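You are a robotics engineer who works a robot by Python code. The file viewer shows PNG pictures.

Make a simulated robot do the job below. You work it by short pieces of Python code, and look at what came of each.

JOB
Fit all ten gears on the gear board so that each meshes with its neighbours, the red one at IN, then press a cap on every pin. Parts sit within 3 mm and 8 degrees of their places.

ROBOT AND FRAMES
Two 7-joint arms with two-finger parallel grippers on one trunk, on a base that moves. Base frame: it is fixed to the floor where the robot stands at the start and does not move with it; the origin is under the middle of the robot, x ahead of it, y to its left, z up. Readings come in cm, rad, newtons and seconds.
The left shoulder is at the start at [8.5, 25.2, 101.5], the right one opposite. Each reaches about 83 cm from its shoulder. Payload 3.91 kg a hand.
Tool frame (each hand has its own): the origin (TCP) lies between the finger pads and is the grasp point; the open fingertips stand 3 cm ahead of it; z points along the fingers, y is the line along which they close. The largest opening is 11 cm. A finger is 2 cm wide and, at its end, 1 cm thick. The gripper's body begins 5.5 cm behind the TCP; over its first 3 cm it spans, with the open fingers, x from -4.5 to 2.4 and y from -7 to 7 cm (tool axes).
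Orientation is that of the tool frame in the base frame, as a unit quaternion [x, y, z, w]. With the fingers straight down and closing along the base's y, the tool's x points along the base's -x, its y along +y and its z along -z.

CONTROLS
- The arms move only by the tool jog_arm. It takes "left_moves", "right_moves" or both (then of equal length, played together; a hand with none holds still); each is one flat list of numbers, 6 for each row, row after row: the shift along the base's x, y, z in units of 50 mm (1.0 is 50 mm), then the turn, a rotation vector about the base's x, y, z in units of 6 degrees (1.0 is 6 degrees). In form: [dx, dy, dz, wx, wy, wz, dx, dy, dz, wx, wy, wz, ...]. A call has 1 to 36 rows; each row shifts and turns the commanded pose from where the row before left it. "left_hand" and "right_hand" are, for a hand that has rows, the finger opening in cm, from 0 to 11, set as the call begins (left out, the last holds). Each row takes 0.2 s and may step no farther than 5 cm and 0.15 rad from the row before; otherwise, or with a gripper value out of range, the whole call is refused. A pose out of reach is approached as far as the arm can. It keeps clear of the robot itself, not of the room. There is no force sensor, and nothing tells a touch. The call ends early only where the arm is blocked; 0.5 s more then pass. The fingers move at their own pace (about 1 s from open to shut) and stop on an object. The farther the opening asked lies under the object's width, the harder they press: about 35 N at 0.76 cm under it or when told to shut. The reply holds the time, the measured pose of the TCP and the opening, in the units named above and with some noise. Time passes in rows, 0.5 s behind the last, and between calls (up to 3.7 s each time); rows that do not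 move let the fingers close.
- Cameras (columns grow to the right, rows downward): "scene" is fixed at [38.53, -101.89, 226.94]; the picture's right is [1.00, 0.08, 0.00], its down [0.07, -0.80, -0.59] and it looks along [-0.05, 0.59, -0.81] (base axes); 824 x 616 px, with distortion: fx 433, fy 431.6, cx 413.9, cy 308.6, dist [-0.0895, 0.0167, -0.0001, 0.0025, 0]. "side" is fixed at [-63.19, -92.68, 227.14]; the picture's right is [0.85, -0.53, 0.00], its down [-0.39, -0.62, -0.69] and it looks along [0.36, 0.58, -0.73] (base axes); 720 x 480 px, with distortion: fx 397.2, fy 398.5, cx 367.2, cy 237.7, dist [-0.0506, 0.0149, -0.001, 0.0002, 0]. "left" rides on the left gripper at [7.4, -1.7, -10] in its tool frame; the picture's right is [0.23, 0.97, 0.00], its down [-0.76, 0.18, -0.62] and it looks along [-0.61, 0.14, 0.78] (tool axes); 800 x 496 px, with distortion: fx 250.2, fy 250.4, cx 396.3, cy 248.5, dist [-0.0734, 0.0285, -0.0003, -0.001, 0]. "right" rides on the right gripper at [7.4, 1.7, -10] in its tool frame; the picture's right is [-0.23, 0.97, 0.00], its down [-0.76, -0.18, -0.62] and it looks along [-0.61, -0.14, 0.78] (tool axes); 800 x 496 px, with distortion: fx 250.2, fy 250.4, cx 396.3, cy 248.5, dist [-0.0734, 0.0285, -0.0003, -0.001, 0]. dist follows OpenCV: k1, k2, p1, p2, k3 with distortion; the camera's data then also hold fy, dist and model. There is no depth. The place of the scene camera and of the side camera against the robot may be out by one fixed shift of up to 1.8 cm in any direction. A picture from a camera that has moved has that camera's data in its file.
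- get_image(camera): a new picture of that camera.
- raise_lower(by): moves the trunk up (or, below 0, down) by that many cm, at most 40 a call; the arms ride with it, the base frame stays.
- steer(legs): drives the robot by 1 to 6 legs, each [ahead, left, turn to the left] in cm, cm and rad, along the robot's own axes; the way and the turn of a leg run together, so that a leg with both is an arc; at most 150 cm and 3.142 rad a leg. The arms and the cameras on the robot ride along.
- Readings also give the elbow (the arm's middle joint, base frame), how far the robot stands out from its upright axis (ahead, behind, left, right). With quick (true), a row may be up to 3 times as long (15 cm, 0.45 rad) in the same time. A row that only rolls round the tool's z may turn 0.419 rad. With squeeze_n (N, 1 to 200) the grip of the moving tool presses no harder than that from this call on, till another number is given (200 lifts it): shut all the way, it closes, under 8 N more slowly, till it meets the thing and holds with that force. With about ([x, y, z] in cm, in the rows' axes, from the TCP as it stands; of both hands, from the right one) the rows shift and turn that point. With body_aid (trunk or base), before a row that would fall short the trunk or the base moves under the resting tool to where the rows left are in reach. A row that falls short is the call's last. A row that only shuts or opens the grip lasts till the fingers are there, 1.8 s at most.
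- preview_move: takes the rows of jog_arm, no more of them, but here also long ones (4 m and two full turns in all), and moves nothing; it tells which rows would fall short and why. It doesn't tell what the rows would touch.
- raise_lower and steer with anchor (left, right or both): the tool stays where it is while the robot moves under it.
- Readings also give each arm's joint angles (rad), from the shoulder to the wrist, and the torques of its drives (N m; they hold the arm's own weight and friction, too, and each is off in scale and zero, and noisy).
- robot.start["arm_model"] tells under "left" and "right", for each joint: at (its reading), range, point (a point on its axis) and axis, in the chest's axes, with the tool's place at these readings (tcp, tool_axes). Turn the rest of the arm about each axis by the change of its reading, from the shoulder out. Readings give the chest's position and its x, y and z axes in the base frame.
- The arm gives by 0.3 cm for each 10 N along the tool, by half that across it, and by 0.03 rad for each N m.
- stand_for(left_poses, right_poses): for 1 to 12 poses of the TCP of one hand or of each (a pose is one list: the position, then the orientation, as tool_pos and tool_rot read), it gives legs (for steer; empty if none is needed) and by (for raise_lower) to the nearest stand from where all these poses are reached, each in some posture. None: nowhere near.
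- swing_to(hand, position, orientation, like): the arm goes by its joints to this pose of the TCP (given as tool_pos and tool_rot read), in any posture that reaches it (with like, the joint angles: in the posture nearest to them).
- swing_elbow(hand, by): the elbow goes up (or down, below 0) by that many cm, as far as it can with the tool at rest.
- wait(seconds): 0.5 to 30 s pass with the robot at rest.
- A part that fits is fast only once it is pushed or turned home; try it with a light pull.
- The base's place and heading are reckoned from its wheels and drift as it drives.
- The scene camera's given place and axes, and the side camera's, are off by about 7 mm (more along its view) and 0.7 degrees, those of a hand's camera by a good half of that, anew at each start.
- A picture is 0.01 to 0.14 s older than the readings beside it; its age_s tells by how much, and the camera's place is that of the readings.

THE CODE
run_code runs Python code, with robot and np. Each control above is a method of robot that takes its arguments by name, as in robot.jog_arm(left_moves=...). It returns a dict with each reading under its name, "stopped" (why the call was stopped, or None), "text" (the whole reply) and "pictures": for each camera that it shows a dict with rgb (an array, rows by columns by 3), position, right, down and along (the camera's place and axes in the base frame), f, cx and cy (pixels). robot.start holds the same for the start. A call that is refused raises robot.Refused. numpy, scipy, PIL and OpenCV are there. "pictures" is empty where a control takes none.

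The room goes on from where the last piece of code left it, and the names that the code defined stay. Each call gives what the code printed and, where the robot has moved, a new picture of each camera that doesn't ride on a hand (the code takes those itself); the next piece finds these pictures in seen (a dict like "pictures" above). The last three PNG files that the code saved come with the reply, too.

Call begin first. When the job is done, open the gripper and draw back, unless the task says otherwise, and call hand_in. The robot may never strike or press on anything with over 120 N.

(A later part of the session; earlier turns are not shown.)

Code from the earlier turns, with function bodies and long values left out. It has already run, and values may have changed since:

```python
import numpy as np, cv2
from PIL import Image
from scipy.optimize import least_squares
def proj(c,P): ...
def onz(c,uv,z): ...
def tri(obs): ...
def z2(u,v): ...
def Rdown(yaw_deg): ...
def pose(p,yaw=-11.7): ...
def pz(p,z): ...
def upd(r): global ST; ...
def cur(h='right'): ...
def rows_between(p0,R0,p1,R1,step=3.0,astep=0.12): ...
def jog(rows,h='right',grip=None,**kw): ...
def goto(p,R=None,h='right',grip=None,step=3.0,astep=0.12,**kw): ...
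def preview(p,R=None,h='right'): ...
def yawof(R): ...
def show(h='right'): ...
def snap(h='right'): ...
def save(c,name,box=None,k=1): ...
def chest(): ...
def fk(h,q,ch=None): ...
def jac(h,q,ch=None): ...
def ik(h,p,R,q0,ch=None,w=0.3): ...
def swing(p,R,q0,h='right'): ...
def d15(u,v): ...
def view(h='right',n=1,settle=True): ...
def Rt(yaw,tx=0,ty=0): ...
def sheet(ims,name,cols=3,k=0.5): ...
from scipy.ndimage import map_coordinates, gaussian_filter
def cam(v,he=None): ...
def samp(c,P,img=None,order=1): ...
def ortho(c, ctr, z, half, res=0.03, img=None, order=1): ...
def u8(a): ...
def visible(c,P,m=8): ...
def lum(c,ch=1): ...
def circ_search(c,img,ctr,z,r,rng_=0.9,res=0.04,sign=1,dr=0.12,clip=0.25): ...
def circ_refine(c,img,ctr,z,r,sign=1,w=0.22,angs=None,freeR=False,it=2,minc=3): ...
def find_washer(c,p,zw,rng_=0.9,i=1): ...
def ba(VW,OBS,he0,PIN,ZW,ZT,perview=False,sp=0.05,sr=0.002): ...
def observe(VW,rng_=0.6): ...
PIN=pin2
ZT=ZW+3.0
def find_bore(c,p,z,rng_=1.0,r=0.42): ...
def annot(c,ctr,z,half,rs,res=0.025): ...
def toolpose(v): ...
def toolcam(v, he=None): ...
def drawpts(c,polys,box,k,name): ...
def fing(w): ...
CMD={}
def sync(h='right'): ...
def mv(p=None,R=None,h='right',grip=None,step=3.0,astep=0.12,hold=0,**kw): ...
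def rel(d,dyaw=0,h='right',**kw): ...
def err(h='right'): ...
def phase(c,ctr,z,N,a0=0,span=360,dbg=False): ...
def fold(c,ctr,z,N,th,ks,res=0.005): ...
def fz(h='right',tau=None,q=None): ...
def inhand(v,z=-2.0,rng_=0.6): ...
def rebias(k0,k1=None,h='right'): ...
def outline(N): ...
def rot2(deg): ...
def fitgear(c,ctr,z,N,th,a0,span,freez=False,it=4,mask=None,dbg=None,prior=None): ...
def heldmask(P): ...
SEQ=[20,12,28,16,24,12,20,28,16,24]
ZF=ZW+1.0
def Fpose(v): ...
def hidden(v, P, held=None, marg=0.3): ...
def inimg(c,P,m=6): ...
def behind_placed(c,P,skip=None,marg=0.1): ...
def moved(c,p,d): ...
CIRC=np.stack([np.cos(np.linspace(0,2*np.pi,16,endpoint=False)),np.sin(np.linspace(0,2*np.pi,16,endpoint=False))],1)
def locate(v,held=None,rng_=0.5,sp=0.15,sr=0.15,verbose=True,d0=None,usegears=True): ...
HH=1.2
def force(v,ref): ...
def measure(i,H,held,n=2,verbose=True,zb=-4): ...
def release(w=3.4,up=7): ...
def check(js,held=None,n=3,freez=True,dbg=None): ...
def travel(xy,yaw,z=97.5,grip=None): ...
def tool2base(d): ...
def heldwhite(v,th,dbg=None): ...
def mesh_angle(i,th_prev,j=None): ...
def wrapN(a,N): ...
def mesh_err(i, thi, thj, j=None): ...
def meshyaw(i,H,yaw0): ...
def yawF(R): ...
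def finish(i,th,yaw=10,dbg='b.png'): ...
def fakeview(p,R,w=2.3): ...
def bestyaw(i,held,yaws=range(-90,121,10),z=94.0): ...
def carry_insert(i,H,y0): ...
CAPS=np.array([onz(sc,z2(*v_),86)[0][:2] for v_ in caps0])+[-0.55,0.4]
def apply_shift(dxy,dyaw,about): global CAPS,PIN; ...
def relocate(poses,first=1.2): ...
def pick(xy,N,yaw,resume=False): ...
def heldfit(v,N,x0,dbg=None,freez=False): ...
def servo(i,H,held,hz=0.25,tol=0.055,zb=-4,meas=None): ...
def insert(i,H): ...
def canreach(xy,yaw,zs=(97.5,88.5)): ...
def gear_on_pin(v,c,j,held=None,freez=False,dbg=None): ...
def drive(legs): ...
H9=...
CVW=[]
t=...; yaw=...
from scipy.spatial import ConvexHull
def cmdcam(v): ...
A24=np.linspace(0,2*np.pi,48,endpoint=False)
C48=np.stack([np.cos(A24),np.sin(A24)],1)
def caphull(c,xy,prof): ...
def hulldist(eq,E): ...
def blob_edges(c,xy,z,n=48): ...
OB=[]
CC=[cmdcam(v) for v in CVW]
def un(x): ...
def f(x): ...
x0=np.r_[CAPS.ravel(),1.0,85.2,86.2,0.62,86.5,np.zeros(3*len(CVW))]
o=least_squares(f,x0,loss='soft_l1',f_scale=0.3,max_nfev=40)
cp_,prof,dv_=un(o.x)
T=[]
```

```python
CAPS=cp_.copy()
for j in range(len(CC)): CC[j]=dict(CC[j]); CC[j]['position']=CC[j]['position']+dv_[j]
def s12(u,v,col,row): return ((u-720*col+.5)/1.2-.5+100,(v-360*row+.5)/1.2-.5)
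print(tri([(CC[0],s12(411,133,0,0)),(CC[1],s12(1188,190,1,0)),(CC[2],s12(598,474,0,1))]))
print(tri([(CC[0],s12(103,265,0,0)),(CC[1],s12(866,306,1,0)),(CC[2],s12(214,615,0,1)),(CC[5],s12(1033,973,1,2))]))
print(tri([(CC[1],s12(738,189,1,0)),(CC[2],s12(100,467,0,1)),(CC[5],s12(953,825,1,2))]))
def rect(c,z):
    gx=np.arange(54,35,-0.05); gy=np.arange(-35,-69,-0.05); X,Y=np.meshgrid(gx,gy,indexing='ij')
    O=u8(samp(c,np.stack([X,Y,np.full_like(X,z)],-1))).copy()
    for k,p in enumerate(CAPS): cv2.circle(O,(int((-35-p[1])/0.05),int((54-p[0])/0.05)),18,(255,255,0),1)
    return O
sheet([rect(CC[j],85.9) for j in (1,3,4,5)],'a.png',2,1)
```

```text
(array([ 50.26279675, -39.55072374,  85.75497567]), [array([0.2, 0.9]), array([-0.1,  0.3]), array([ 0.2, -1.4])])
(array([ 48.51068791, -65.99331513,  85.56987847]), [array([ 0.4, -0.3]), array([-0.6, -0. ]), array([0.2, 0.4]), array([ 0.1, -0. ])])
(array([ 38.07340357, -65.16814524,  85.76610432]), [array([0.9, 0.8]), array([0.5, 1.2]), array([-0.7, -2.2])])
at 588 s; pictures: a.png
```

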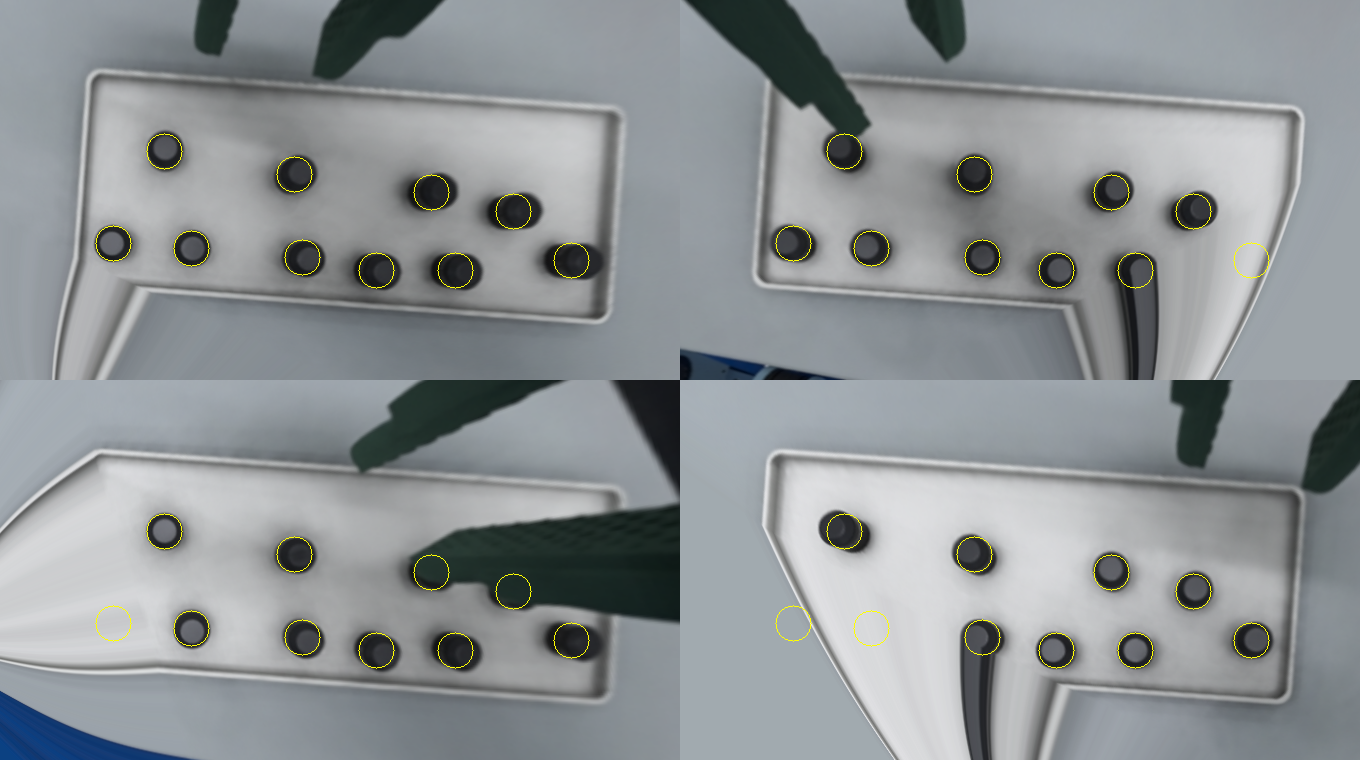

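```python
TRAY=np.array([[50.1,-39.9],[48.35,-65.9],[38.25,-65.15],[39.9,-39.25]])
_as=apply_shift
def apply_shift(dxy,dyaw,about):
    global TRAY
    TRAY=(TRAY-about)@rot2(dyaw).T+about+dxy; _as(dxy,dyaw,about)
INTRAY=set(range(10))
def clearance(k,yaw,w=2.5,left=None):
    left=INTRAY if left is None else left
    pts=np.array([[x,s_*y] for s_ in (1,-1) for x in np.linspace(-1,1,5) for y in (w/2+0.05,w/2+1.07)])@rot2(yaw).T+CAPS[k]
    d1=min([np.linalg.norm(pts-CAPS[j],axis=1).min()-0.9 for j in left if j!=k]+[9])
    d2=min(cv2.pointPolygonTest(TRAY.astype(np.float32),(float(p[0]),float(p[1])),True) for p in pts)
    return min(d1,d2)
left=set(range(10))
for k in [1,4,6,8,2,3,5,7,9,0]:
    s_=sorted([(round(min(clearance(k,y,left=left),1.0)-abs(y+12)*0.001,2),y) for y in range(-100,91,4)],reverse=True); print(k,s_[:3]); left.discard(k)
CPROF=[(0.878,0.0),(0.878,1.05),(0.55,1.3)]
def fingermask(v,grow=3):
    tc=toolcam(v); m=np.zeros((496,800),np.uint8); w=v['w']/2
    for s_ in (1,-1):
        for z0,z1,t in [(-3,0,1.15),(-0.4,5,2.0)]:
            P=np.array([[x,0.058+s_*y,z] for x in (-1,1) for y in (w+0.03,w+t) for z in (z0,z1)])
            cv2.fillConvexPoly(m,cv2.convexHull(np.round(proj(tc,P)).astype(np.int32)),1)
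    return cv2.dilate(m,np.ones((2*grow+1,2*grow+1),np.uint8))
def capfit(v,xy,zb,c=None,fixy=False,dbg=None,wins=(6,3,2),prof=None):
    c=c or toolcam(v); img=np.log(v['rgb'].astype(np.float32).mean(2)+40); fm=fingermask(v,2); xy=np.array(xy,float); pr_=[(r_,z+zb) for r_,z in (prof or CPROF)]
    for w in wins:
        eq,poly=caphull(c,xy,pr_); a=poly; b=np.roll(poly,-1,0); L=np.linalg.norm(b-a,axis=1); S=np.r_[0,np.cumsum(L)]; ss=np.linspace(0,S[-1],70,endpoint=False)
        ii=np.searchsorted(S,ss,'right')-1; d=(b-a)[ii]/L[ii,None]; P=a[ii]+d*(ss-S[ii])[:,None]; n=np.c_[d[:,1],-d[:,0]]; n*=np.sign(((P-poly.mean(0))*n).sum(1))[:,None]
        t=np.arange(-w,w+.01,0.1); Q=P[:,None]+n[:,None]*t[None,:,None]
        pr=np.exp(map_coordinates(img,[Q[...,1],Q[...,0]],order=3,mode='nearest')); g=np.clip(np.gradient(pr,axis=1),0,None); wt=np.clip(g-0.6*g.max(1,keepdims=True),0,None)
        te=(wt*t).sum(1)/np.maximum(wt.sum(1),1e-9); E=P+n*te[:,None]
        ok=(pr[:,-1]-pr[:,0]>15)&(fm[np.round(E[:,1]).astype(int).clip(0,495),np.round(E[:,0]).astype(int)]==0)&(np.abs(te)<w*0.8)
        if ok.sum()<8: return xy,9,0,0
        E=E[ok]; y0=xy[1]
        o=least_squares(lambda x: np.r_[hulldist(caphull(c,[x[0],y0 if fixy else x[1]],pr_)[0],E)-x[2],x[2]*0.5],np.r_[xy,0],loss='soft_l1',f_scale=0.3); xy=np.array([o.x[0],y0 if fixy else o.x[1]])
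    if dbg:
        u=proj(c,np.r_[xy,zb+0.6])[0].astype(int)-[60,50]; k=8
        im=cv2.resize(u8(255*(v['rgb'][u[1]:u[1]+100,u[0]:u[0]+120]/255.)**0.55),None,fx=k,fy=k,interpolation=cv2.INTER_CUBIC)
        for r_,z in pr_:
            for p_ in (proj(c,np.c_[xy+r_*C48[::2],np.full(24,z)])-u+.5)*k-.5: cv2.circle(im,(int(p_[0]),int(p_[1])),1,(255,255,0),-1)
        for p_ in (E-u+.5)*k-.5: cv2.circle(im,(int(p_[0]),int(p_[1])),2,(255,0,0),-1)
        Image.fromarray(im).save(dbg)
    return xy,np.median(np.abs(o.fun)),len(E),o.x[2]
ZC=88.35
def overcap(k,yaw,w=2.5):
    travel(CAPS[k],yaw,grip=w)
    for z in (91.3,90.2,90.0):
        p=CMD['right'][0]; mv([p[0],p[1],z],step=2); v=view(n=2); q,res,n,bias=capfit(v,[0,0.06],ZC-3-z,dbg='b.png'); print(' cap',z,q.round(3),round(res,2),n,round(bias,2))
        if res>0.5 or n<20 or np.linalg.norm(q)>0.6: raise RuntimeError('cap fit poor')
        if z<90.5 and np.linalg.norm(q-[0,0.058])<0.06: break
        rel(tool2base([q[0],q[1]-0.058,0])*[1,1,0]*(1 if z>91 else 0.6))
def gripcap(k):
    ref=view(); p=CMD['right'][0]
    for z in [ZC+1.1,ZC+0.7,ZC+0.4,ZC+0.15,ZC+0.03,ZC-0.07,ZC-0.16,ZC-0.24,ZC-0.32,ZC-0.4]:
        mv([p[0],p[1],z],step=0.5); v=view(); F=force(v,ref); print('  z',round(z,2),F.round(1),end=';')
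        if F[2]>2.2: break
    if z>ZC+0.3: rel([0,0,1.5]); raise RuntimeError('touched early')
    rel([0,0,max(0,F[2]*0.03-0.02)]); v=view(n=2); print('\n before',capfit(v,[0,0.058],-3))
    mv(grip=0,hold=4); rel([0,0,3.5],step=1); v=view(n=4); q,res,n,bias=capfit(v,[0,0.058],-3,fixy=True,dbg='a.png'); print(' held',q.round(3),round(res,2),n,round(bias,2),'w',v['w'])
    INTRAY.discard(k); return np.r_[q,-3,0,0],v
overcap(1,-12)
HC,v=gripcap(1)
```

```text
1 [(1.0, -8), (1.0, -12), (1.0, -16)]
4 [(1.0, -8), (1.0, -12), (1.0, -16)]
6 [(np.float64(0.98), -16), (np.float64(0.97), -12), (0.96, 32)]
8 [(0.92, -92), (0.9, 88), (np.float64(0.9), 8)]
2 [(np.float64(0.67), 0), (np.float64(0.67), -8), (np.float64(0.66), -4)]
3 [(np.float64(0.53), -8), (np.float64(0.53), -12), (np.float64(0.51), -4)]
5 [(0.48, -4), (0.34, 0), (0.32, -8)]
7 [(0.72, -4), (0.58, 0), (0.56, -8)]
9 [(0.18, -92), (0.17, -96), (0.16, 88)]
0 [(-0.41, -92), (-0.42, -96), (-0.43, 88)]
 cap 91.3 [-0.03  -0.015] 0.09 70 -0.1
 cap 90.2 [0.019 0.101] 0.13 69 -0.18
  z 89.45 [ 0.1 -0.2 -0.3];  z 89.05 [ 0.2 -0.2 -0.5];  z 88.75 [ 0.2 -0.2 -0.4];  z 88.5 [ 0.3 -0.2 -0.4];  z 88.38 [ 0.2 -0.3 -0.4];  z 88.28 [ 0.4 -0.5  2.1];  z 88.19 [ 0.1 -0.6  5.1];
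 before (array([-0.0076396 ,  0.05281445]), np.float64(0.18590856377413367), 47, np.float64(-0.3961899917057763))
 held [0.031 0.058] 0.09 25 -0.12 w 1.67
at 605 s; pictures: scene, side, b.png, a.png
```

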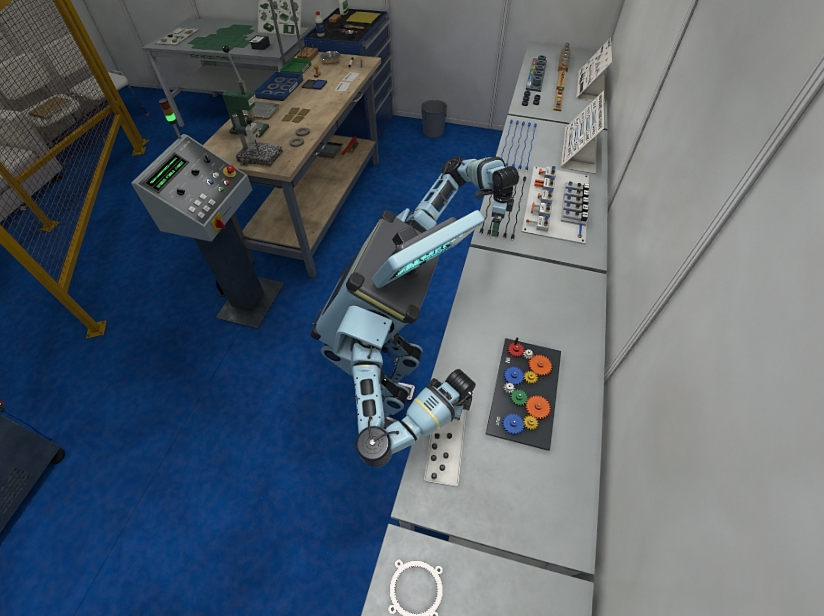

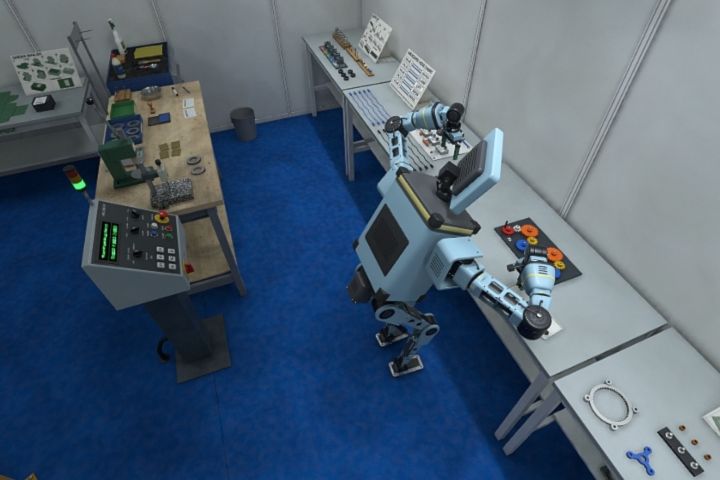

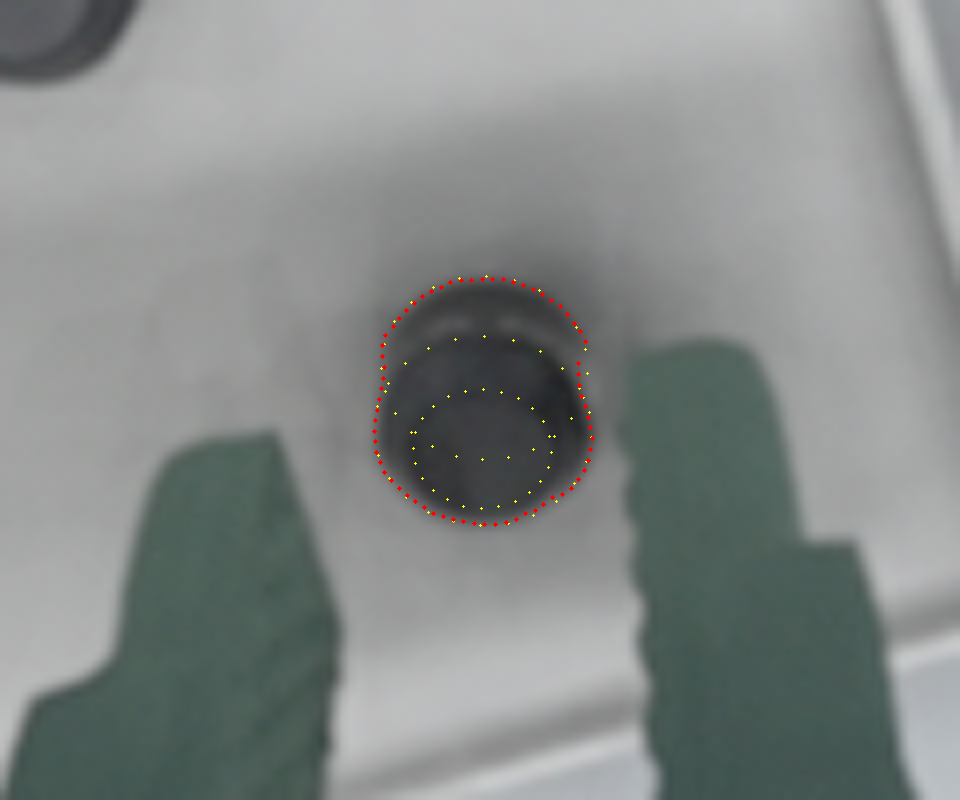

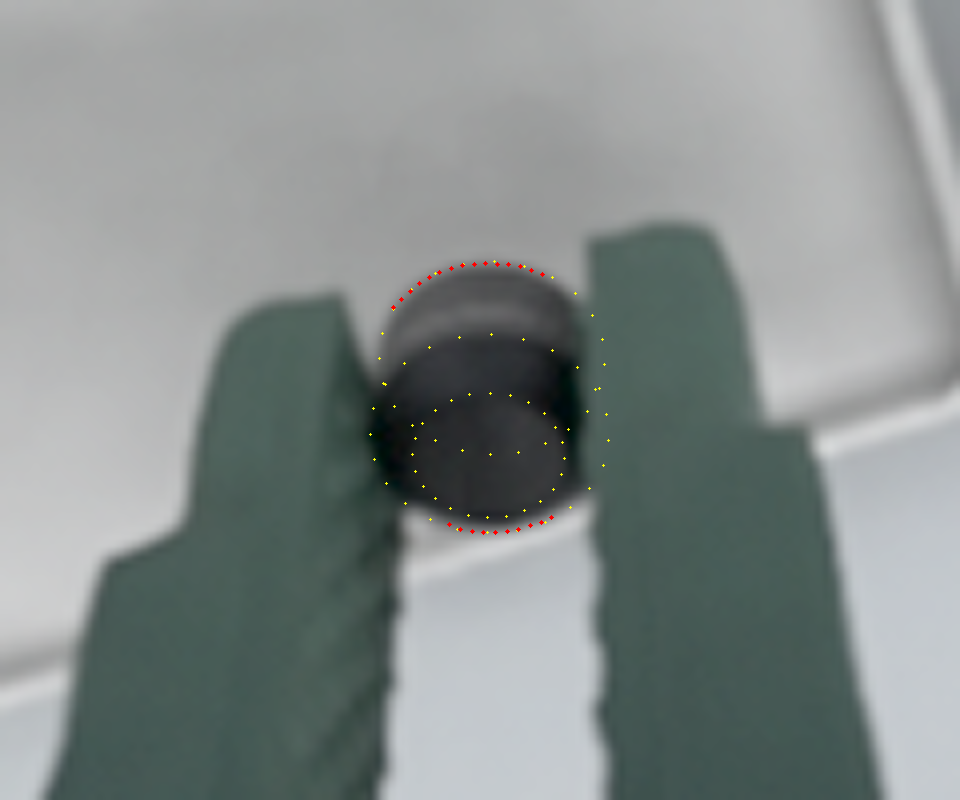

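```python
def capyaws(i,yaws=range(-100,101,10),z=93.2):
    out=[]
    for y in yaws:
        v=fakeview([*PIN[i],z],Rdown(y),1.7); c=cam(v); L=[];s_=0
        for j in range(10):
            D=np.linalg.norm(PIN[j]-PIN[i]); a0=np.arctan2(*(c['position'][:2]-PIN[j])[::-1]); A=a0+np.radians(np.linspace(-110,110,23))
            ring=np.c_[PIN[j]+0.15*SEQ[j]*np.c_[np.cos(A),np.sin(A)],np.full(23,ZF)]; ok=inimg(c,ring)&~hidden(v,ring,0.9)
            for k in (j-1,j+1):
                if 0<=k<10: ok&=np.linalg.norm(ring[:,:2]-PIN[k],axis=1)>0.15*SEQ[k]+0.4
            if ok.sum()>=14 and D<15: L.append(j); s_+=1/(1+(D/8)**2)
        out.append((round(s_,2),y,L))
    return sorted(out,reverse=True)
for i in range(10): print(i,capyaws(i)[:4])
def capmeas(i,H,verbose=False,n=2): return measure(i,H,0.9,n=n,verbose=verbose,zb=-3)
travel(PIN[9],-20)
v,c,p,R,e,k=capmeas(9,HC,True); rel([-e[0],-e[1],2.2-e[2]],step=1.5)
v,c,p,R,e,k=capmeas(9,HC,True,3); print(e)
def ringpts(xy,r_,z): return np.c_[np.array(xy)+r_*np.r_[C48,C48[:1]],np.full(49,z)]
drawpts(c,[ringpts(PIN[9],0.27,ZT),ringpts(PIN[9],1.2,ZF+HH)],[320,140,470,270],8,'a.png')
```

```text
0 [(np.float64(2.1), -90, [0, 1, 2]), (np.float64(2.1), -100, [0, 1, 2]), (np.float64(1.7), 100, [0, 2, 4]), (np.float64(1.7), 90, [0, 2, 4])]
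1 [(np.float64(2.38), -100, [0, 1, 2]), (np.float64(1.38), 100, [0, 2]), (np.float64(1.38), 90, [0, 2]), (np.float64(1.38), 80, [0, 2])]
2 [(np.float64(2.35), -70, [0, 1, 2, 4]), (np.float64(2.35), -80, [0, 1, 2, 4]), (np.float64(2.3), 100, [0, 2, 3, 4]), (np.float64(2.01), -90, [0, 1, 2])]
3 [(np.float64(3.09), 10, [0, 3, 4, 5, 6, 7]), (np.float64(2.67), 30, [0, 3, 4, 6, 7]), (np.float64(2.67), 20, [0, 3, 4, 6, 7]), (np.float64(2.26), 50, [0, 3, 4, 7])]
4 [(np.float64(2.73), 40, [0, 4, 5, 6, 7]), (np.float64(2.73), 30, [0, 4, 5, 6, 7]), (np.float64(2.73), 20, [0, 4, 5, 6, 7]), (np.float64(2.48), 10, [0, 4, 5, 6])]
5 [(np.float64(2.37), -20, [3, 4, 5, 9]), (np.float64(2.31), 50, [5, 6, 7, 9]), (np.float64(2.11), -30, [3, 4, 5]), (np.float64(2.0), 40, [5, 6, 9])]
6 [(np.float64(2.99), 10, [3, 4, 5, 6, 9]), (np.float64(2.99), 0, [3, 4, 5, 6, 9]), (np.float64(2.99), -10, [3, 4, 5, 6, 9]), (np.float64(2.99), -20, [3, 4, 5, 6, 9])]
7 [(np.float64(2.71), 70, [4, 5, 6, 7, 8]), (np.float64(2.71), 60, [4, 5, 6, 7, 8]), (np.float64(2.46), 90, [5, 6, 7, 8]), (np.float64(2.46), 80, [5, 6, 7, 8])]
8 [(np.float64(2.28), 50, [5, 6, 8, 9]), (np.float64(2.28), 40, [5, 6, 8, 9]), (np.float64(2.28), 30, [5, 6, 8, 9]), (np.float64(2.28), 20, [5, 6, 8, 9])]
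9 [(np.float64(1.98), -20, [5, 6, 7, 9]), (np.float64(1.72), -30, [6, 7, 9]), (np.float64(1.72), -40, [6, 7, 9]), (np.float64(1.72), -50, [6, 7, 9])]
 loc g5:0.17 g6:0.26 g7:0.10 g9:0.15 | d [ 0.063 -0.109 -0.07 ] [-0.04 -0.01  0.03]
 loc g3:0.37 g5:0.26 g6:0.19 g7:0.12 g9:0.18 | d [-0.027 -0.068 -0.024] [-0.05  0.    0.13]
[-0.05343616 -0.00109748  2.18984175]
at 610 s; pictures: scene, side, a.png
```

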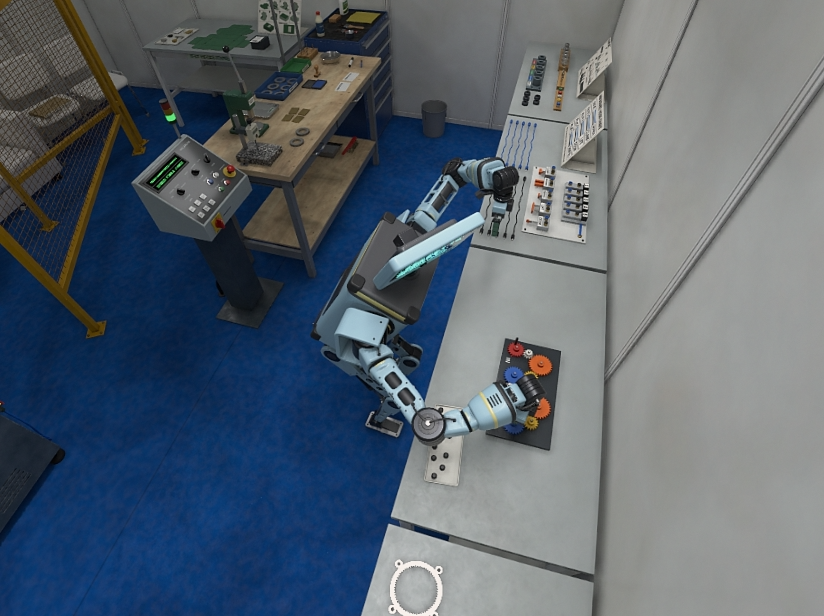

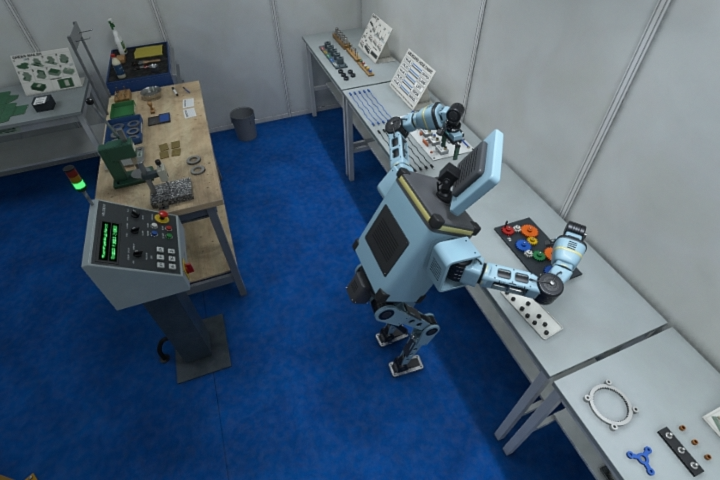

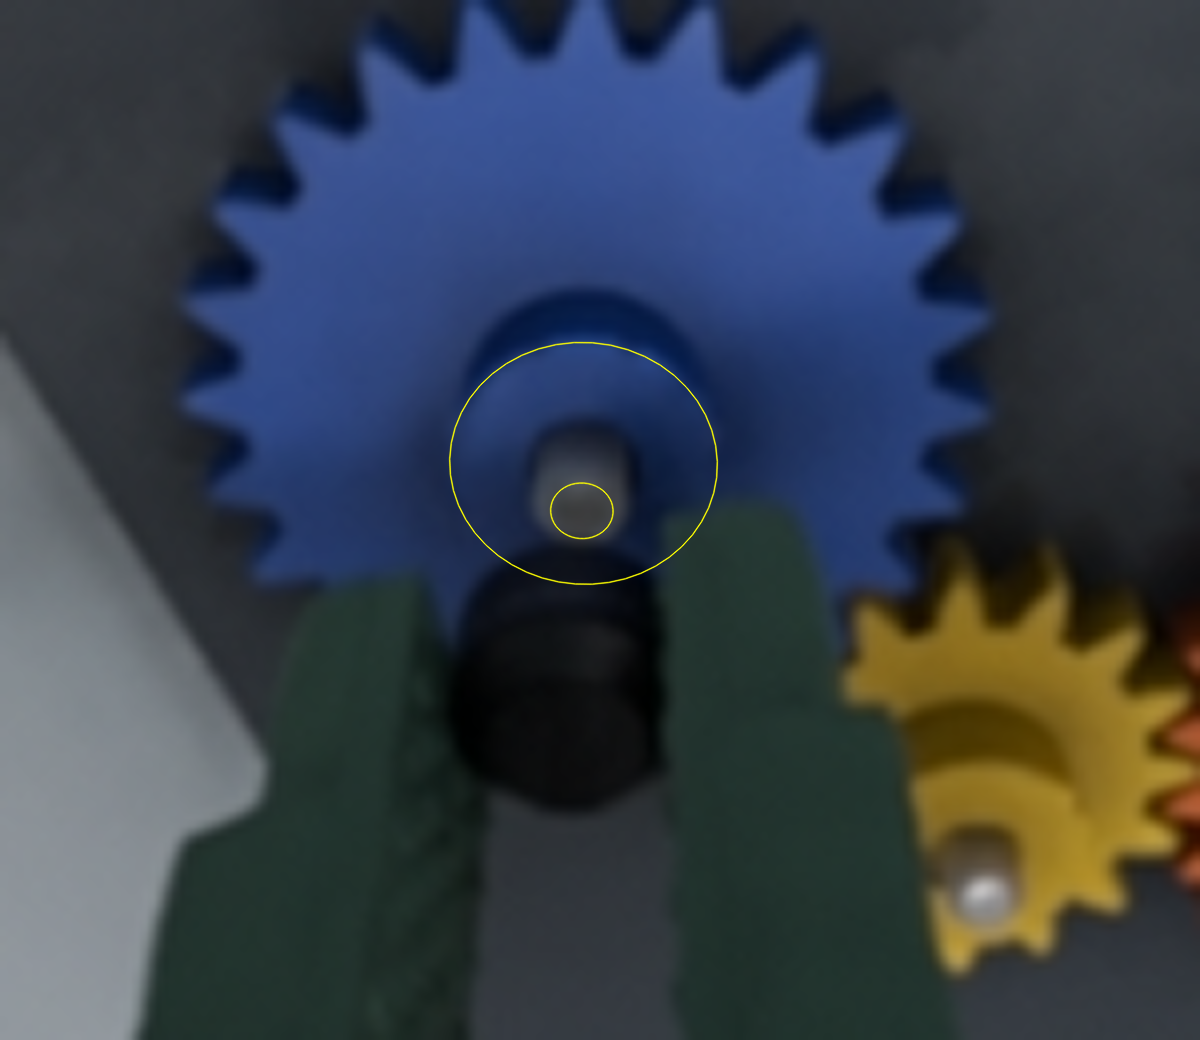

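```python
v,c,p,R,e=servo(9,HC,0.9,hz=0.22,zb=-3); ref=v; z0=CMD['right'][0][2]-e[2]
assert np.linalg.norm(e[:2])<0.07
for ez in np.arange(-0.05,-1.6,-0.15):
    p0=CMD['right'][0]; mv([p0[0],p0[1],z0+ez],step=0.5); v,c,p,R,e,k=capmeas(9,HC,n=1); F=force(v,ref)
    print('  %.2f'%ez,k,e.round(3),F.round(1),v['w'])
    if F[2]>18 or (F[2]>6 and e[2]>-0.15): break
save(v,'a.png',(320,150,470,280),8)
```

```text
e 5 [-0.035  0.028  1.095] tilt [0.13 0.2 ]
 e 5 [0.07  0.03  0.788] tilt [0.15 0.12]
 e 5 [ 0.075 -0.015  0.476] tilt [0.09 0.14]
 e 5 [0.027 0.008 0.222] tilt [0.16 0.17]
  -0.05 5 [ 0.012  0.01  -0.079] [-0.1  0.  -0.1] 1.67
  -0.20 5 [ 0.022  0.005 -0.183] [-0.1 -0.   0.2] 1.67
  -0.35 5 [ 0.02   0.    -0.329] [ 0.1 -0.2  0.1] 1.67
  -0.50 5 [-0.015 -0.018 -0.524] [ 1.8 -0.5  1.4] 1.67
  -0.65 5 [-0.015 -0.026 -0.627] [ 0.5 -0.2  0.3] 1.67
  -0.80 5 [ 0.01  -0.025 -0.795] [ 0.1 -0.1  0.1] 1.67
  -0.95 5 [ 0.021 -0.012 -0.823] [-0.1 -0.2  3.5] 1.67
  -1.10 5 [ 0.033  0.    -0.822] [-0.2 -0.3  5.6] 1.67
  -1.25 5 [ 0.046  0.007 -0.827] [-0.4 -0.5  7.6] 1.67
  -1.40 5 [ 0.044  0.012 -0.832] [ 0.9 -1.1 11.3] 1.67
  -1.55 5 [ 0.045  0.012 -0.829] [-1.  -1.1 13.1] 1.67
at 625 s; pictures: scene, side, a.png
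```

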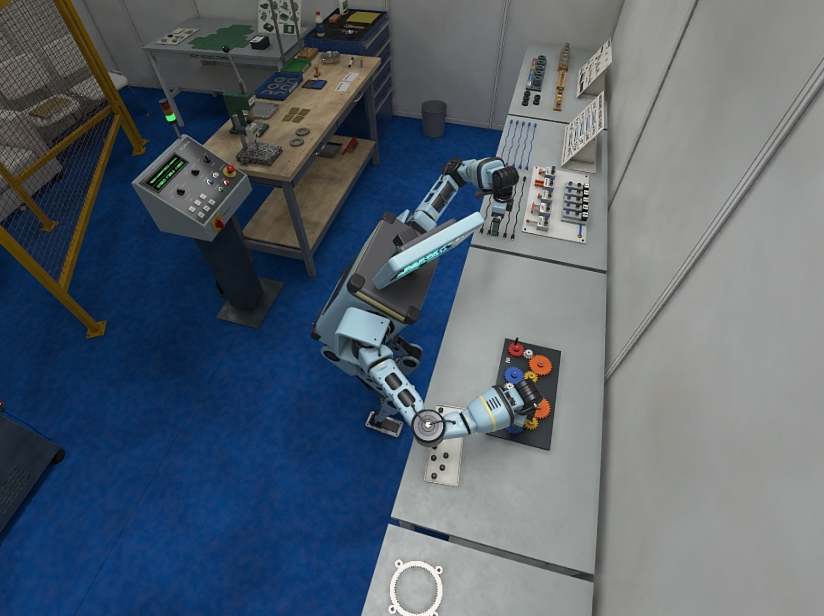

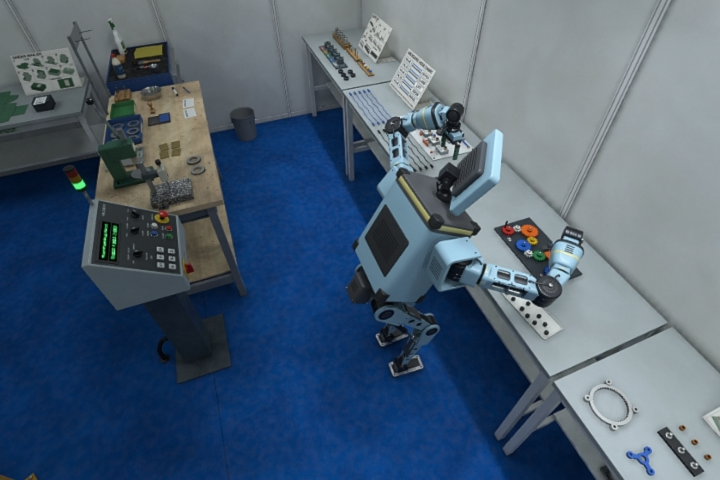

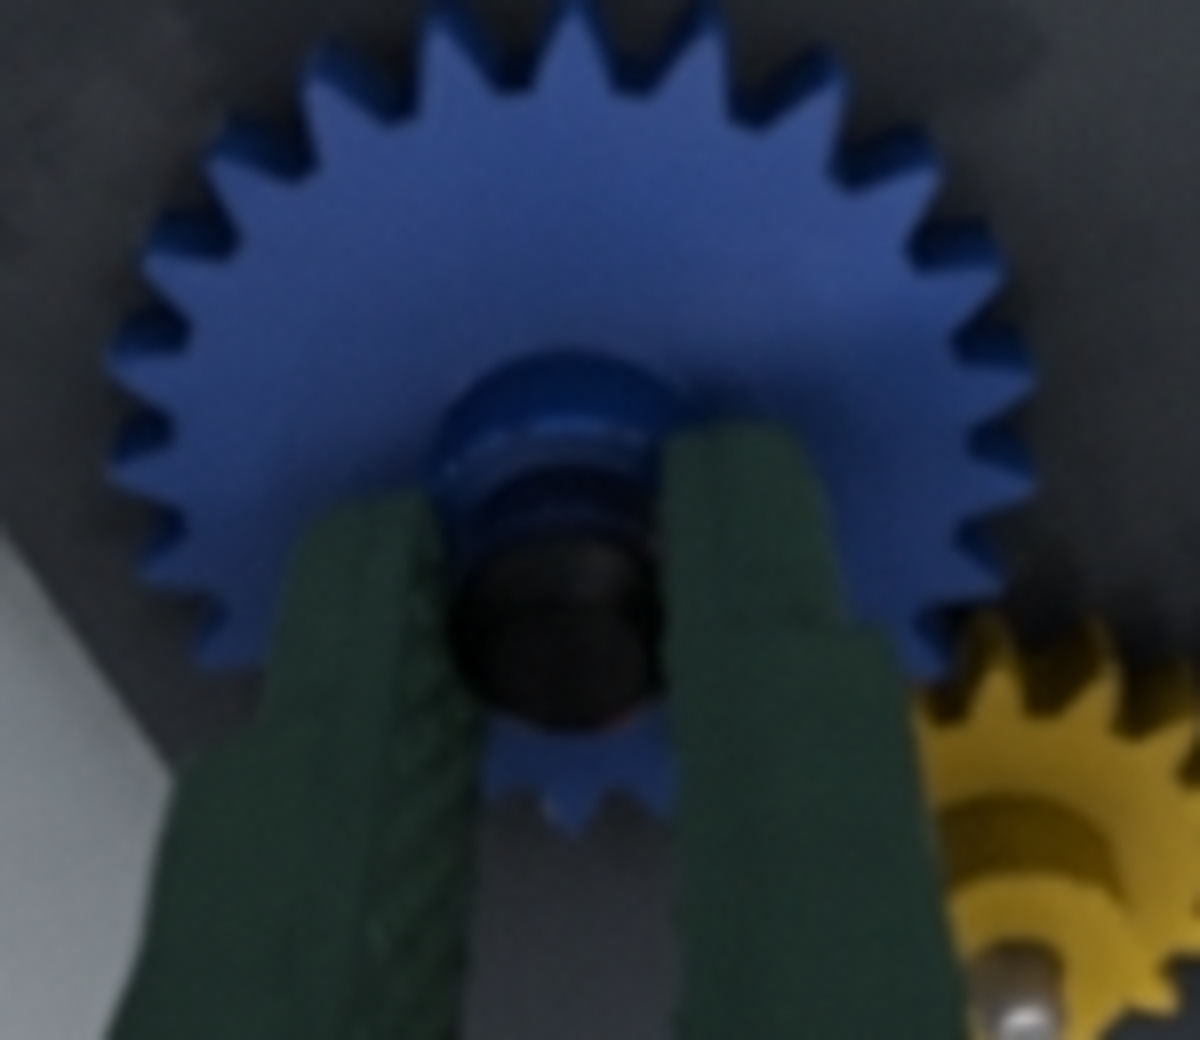

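```python
for ez in [-1.1,-0.85,-0.7,-0.6,-0.5]:
    p0=CMD['right'][0]; mv([p0[0],p0[1],z0+ez],step=0.5); v,c,p,R,e,k=capmeas(9,HC,n=2); F=force(v,ref)
    print('  %.2f'%ez,k,e.round(3),F.round(1),v['w'],capfit(v,HC[:2],-3,fixy=True,wins=(3,2))[0].round(3))
    if F[2]<-5: break
save(v,'a.png',(320,150,470,280),8)
```

```text
-1.10 5 [ 0.019  0.01  -0.819] [ 1.  -0.7  5.7] 1.67 [0.024 0.058]
  -0.85 5 [ 0.029 -0.    -0.801] [ 0.3 -0.4  2.8] 1.67 [0.025 0.058]
  -0.70 5 [ 0.014 -0.001 -0.719] [ 0.  -0.3 -0.2] 1.67 [0.025 0.058]
  -0.60 5 [ 0.026 -0.002 -0.572] [-0.1 -0.1  0.2] 1.67 [0.022 0.058]
  -0.50 5 [ 0.03  -0.001 -0.499] [-0.1 -0.1  0.2] 1.67 [0.021 0.058]
at 630 s; pictures: scene, side, a.png
```

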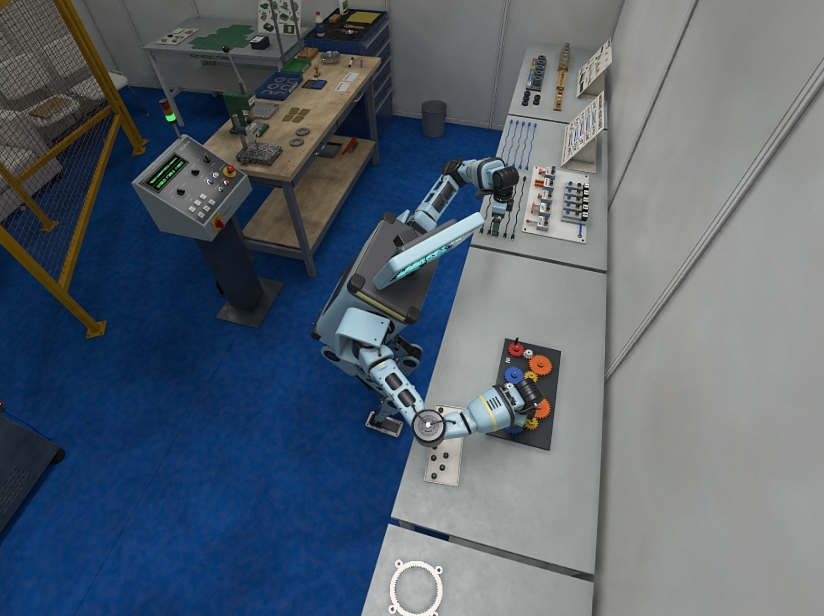

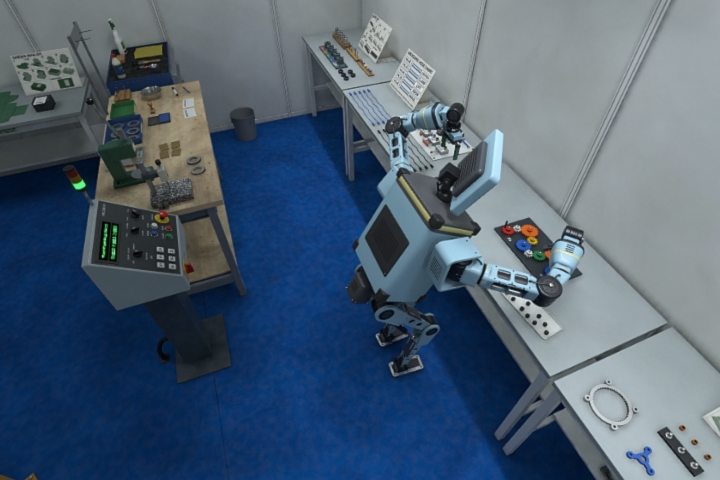

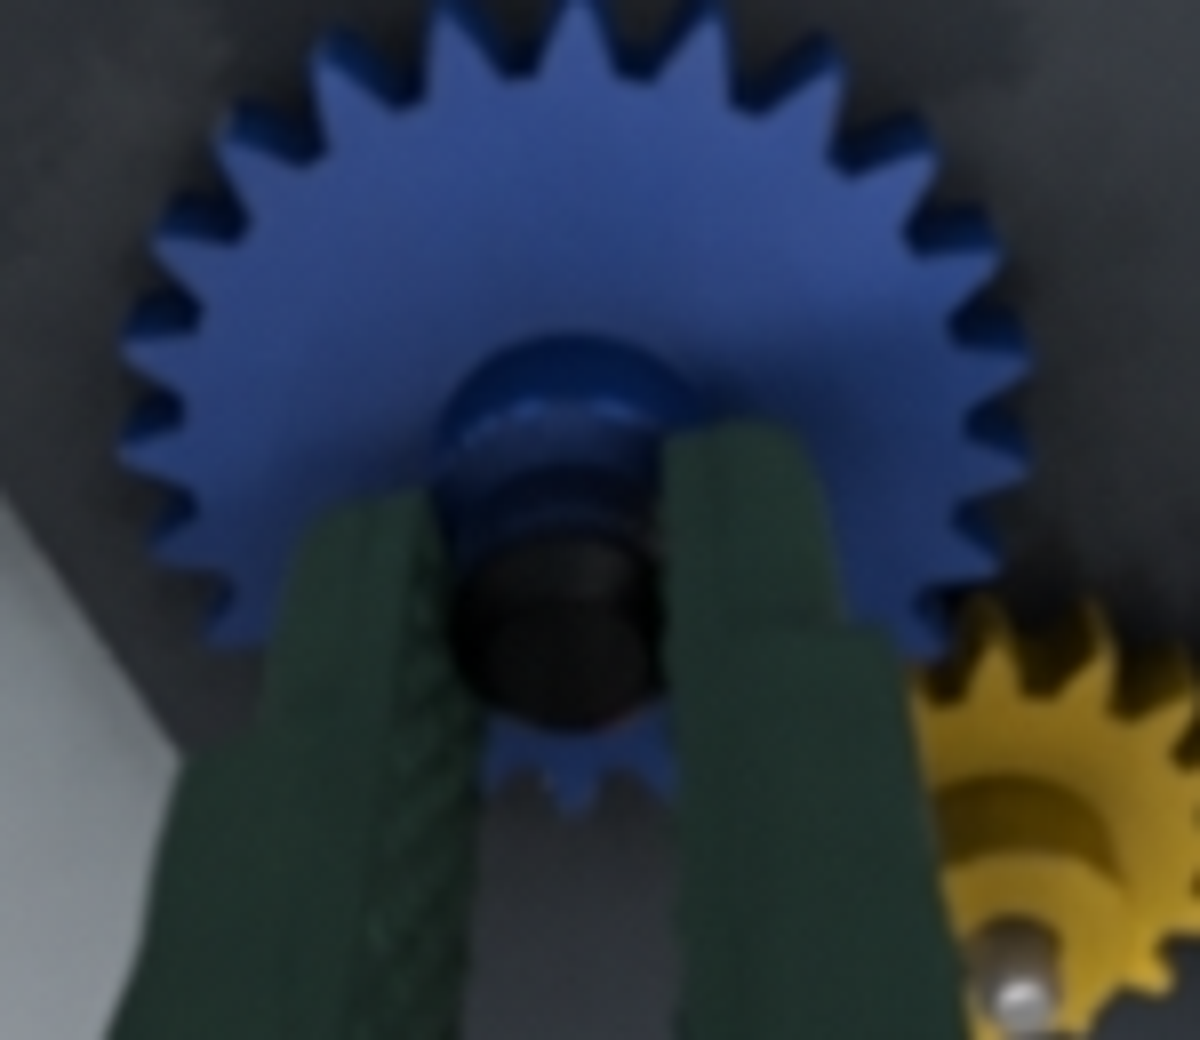

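```python
def zto(z,**kw): p0=CMD['right'][0]; return mv([p0[0],p0[1],z],step=0.4,**kw)
zto(z0-0.84); mv(grip=2.4,hold=3); zto(z0-0.5); mv(grip=0,hold=4)
v,c,p,R,e,k=capmeas(9,HC); ref=v; print(e.round(3),v['w']); zc=CMD['right'][0][2]; e0=e.copy()
def rep(tag,i=9):
    v,c,p,R,e,k=capmeas(i,HC,n=2); F=force(v,ref); print('  ',tag,k,e.round(3),F.round(1),v['w'],capfit(v,HC[:2],-3.3,fixy=True,wins=(3,2))[0].round(3)); return v,e,F
for d in [0.4,0.8]:
    zto(zc-d/2); rep('press %.1f'%(d/2)); zto(zc-d); rep('press %.1f'%d); zto(zc); rep('rest'); zto(zc+0.22); v,e,F=rep('pull'); zto(zc)
    if F[2]<-2.5: break
save(v,'a.png',(320,150,470,280),8)
```

```text
[ 0.033 -0.016 -0.537] 1.69
   press 0.2 5 [ 0.033 -0.002 -0.547] [ 0.  -0.1  3.2] 1.69 [0.034 0.058]
   press 0.4 5 [ 0.016  0.006 -0.567] [ 1.  -0.4  7.3] 1.69 [0.033 0.058]
   rest 5 [ 0.018 -0.012 -0.536] [ 0.1 -0.1  0.2] 1.69 [0.033 0.058]
   pull 5 [ 0.022 -0.009 -0.336] [ 0.1 -0.  -0.1] 1.69 [0.034 0.058]
   press 0.4 5 [ 0.036  0.01  -0.573] [-0.  -0.4  5.6] 1.69 [0.035 0.058]
   press 0.8 5 [ 0.038 -0.002 -0.556] [-0.8 -0.9 13.8] 1.69 [0.044 0.058]
   rest 5 [ 0.048 -0.037 -0.499] [ 0.6 -2.1  2.6] 1.69 [0.025 0.058]
   pull 5 [ 0.047 -0.036 -0.5  ] [ 2.7 -2.  -1. ] 1.69 [0.024 0.058]
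at 644 s; pictures: scene, side, a.png
```

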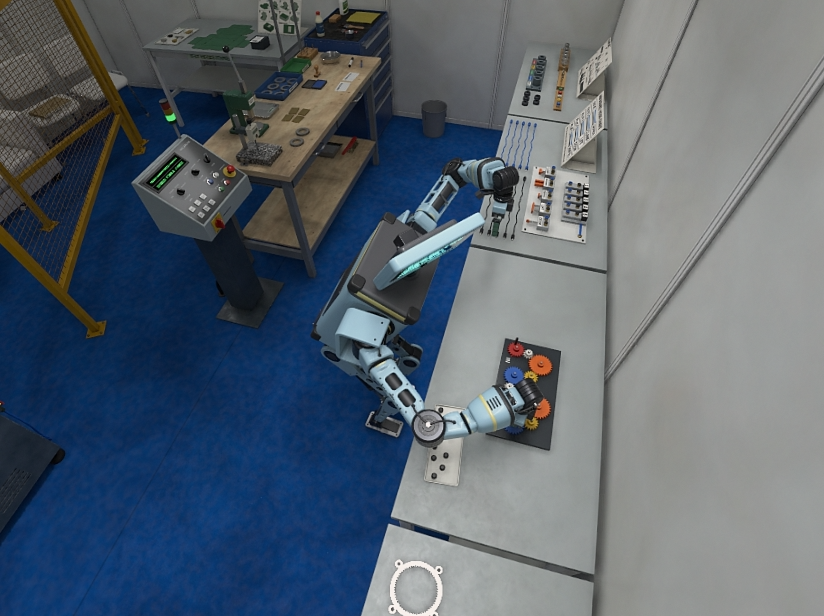

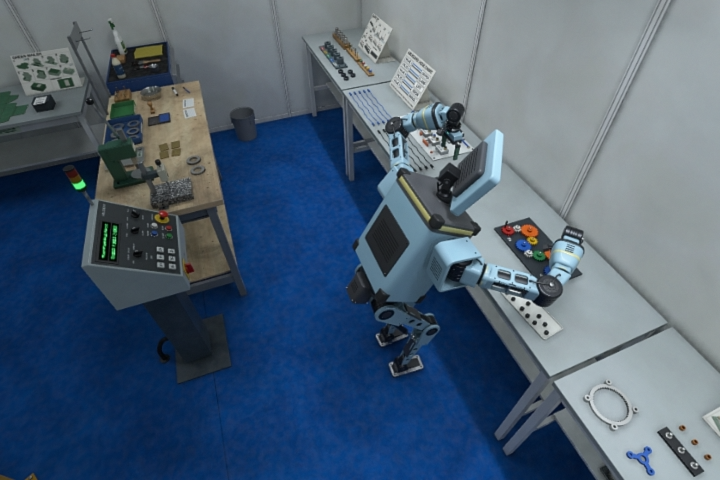

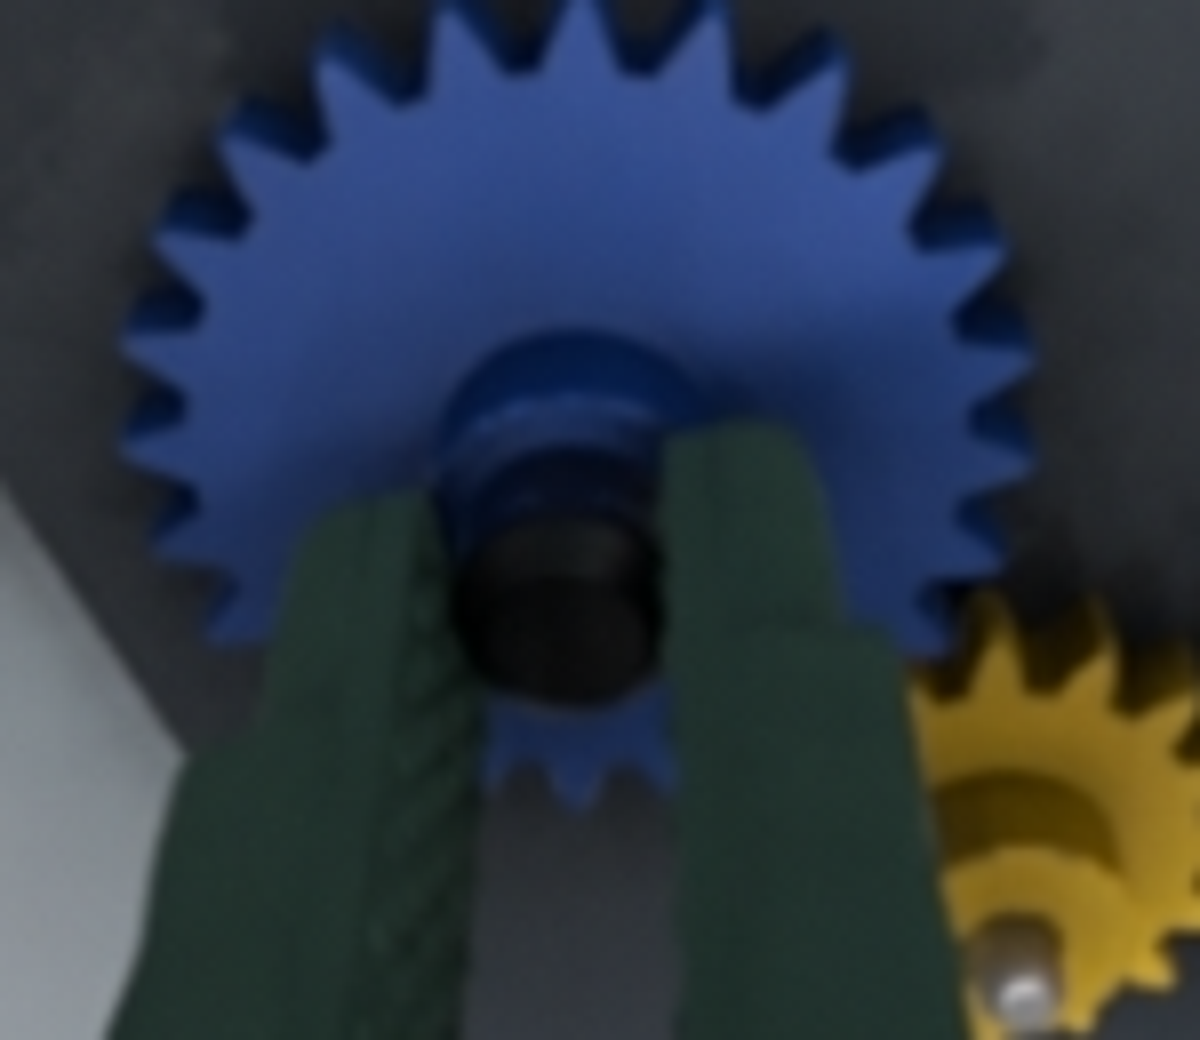

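```python
zto(zc+0.3); rep('pull .3'); zto(zc+0.42); v,e,F=rep('pull .42'); zto(zc); v,e,F=rep('rest')
```

```text
pull .3 5 [ 0.047 -0.036 -0.499] [ 2.9 -1.8 -2.7] 1.69 [0.037 0.058]
   pull .42 5 [ 0.046 -0.036 -0.497] [ 3.1 -1.6 -4.5] 1.69 [0.037 0.058]
   rest 5 [ 0.046 -0.038 -0.502] [ 2.5 -2.2  3.1] 1.69 [0.027 0.058]
at 646 s; pictures: scene, side
```

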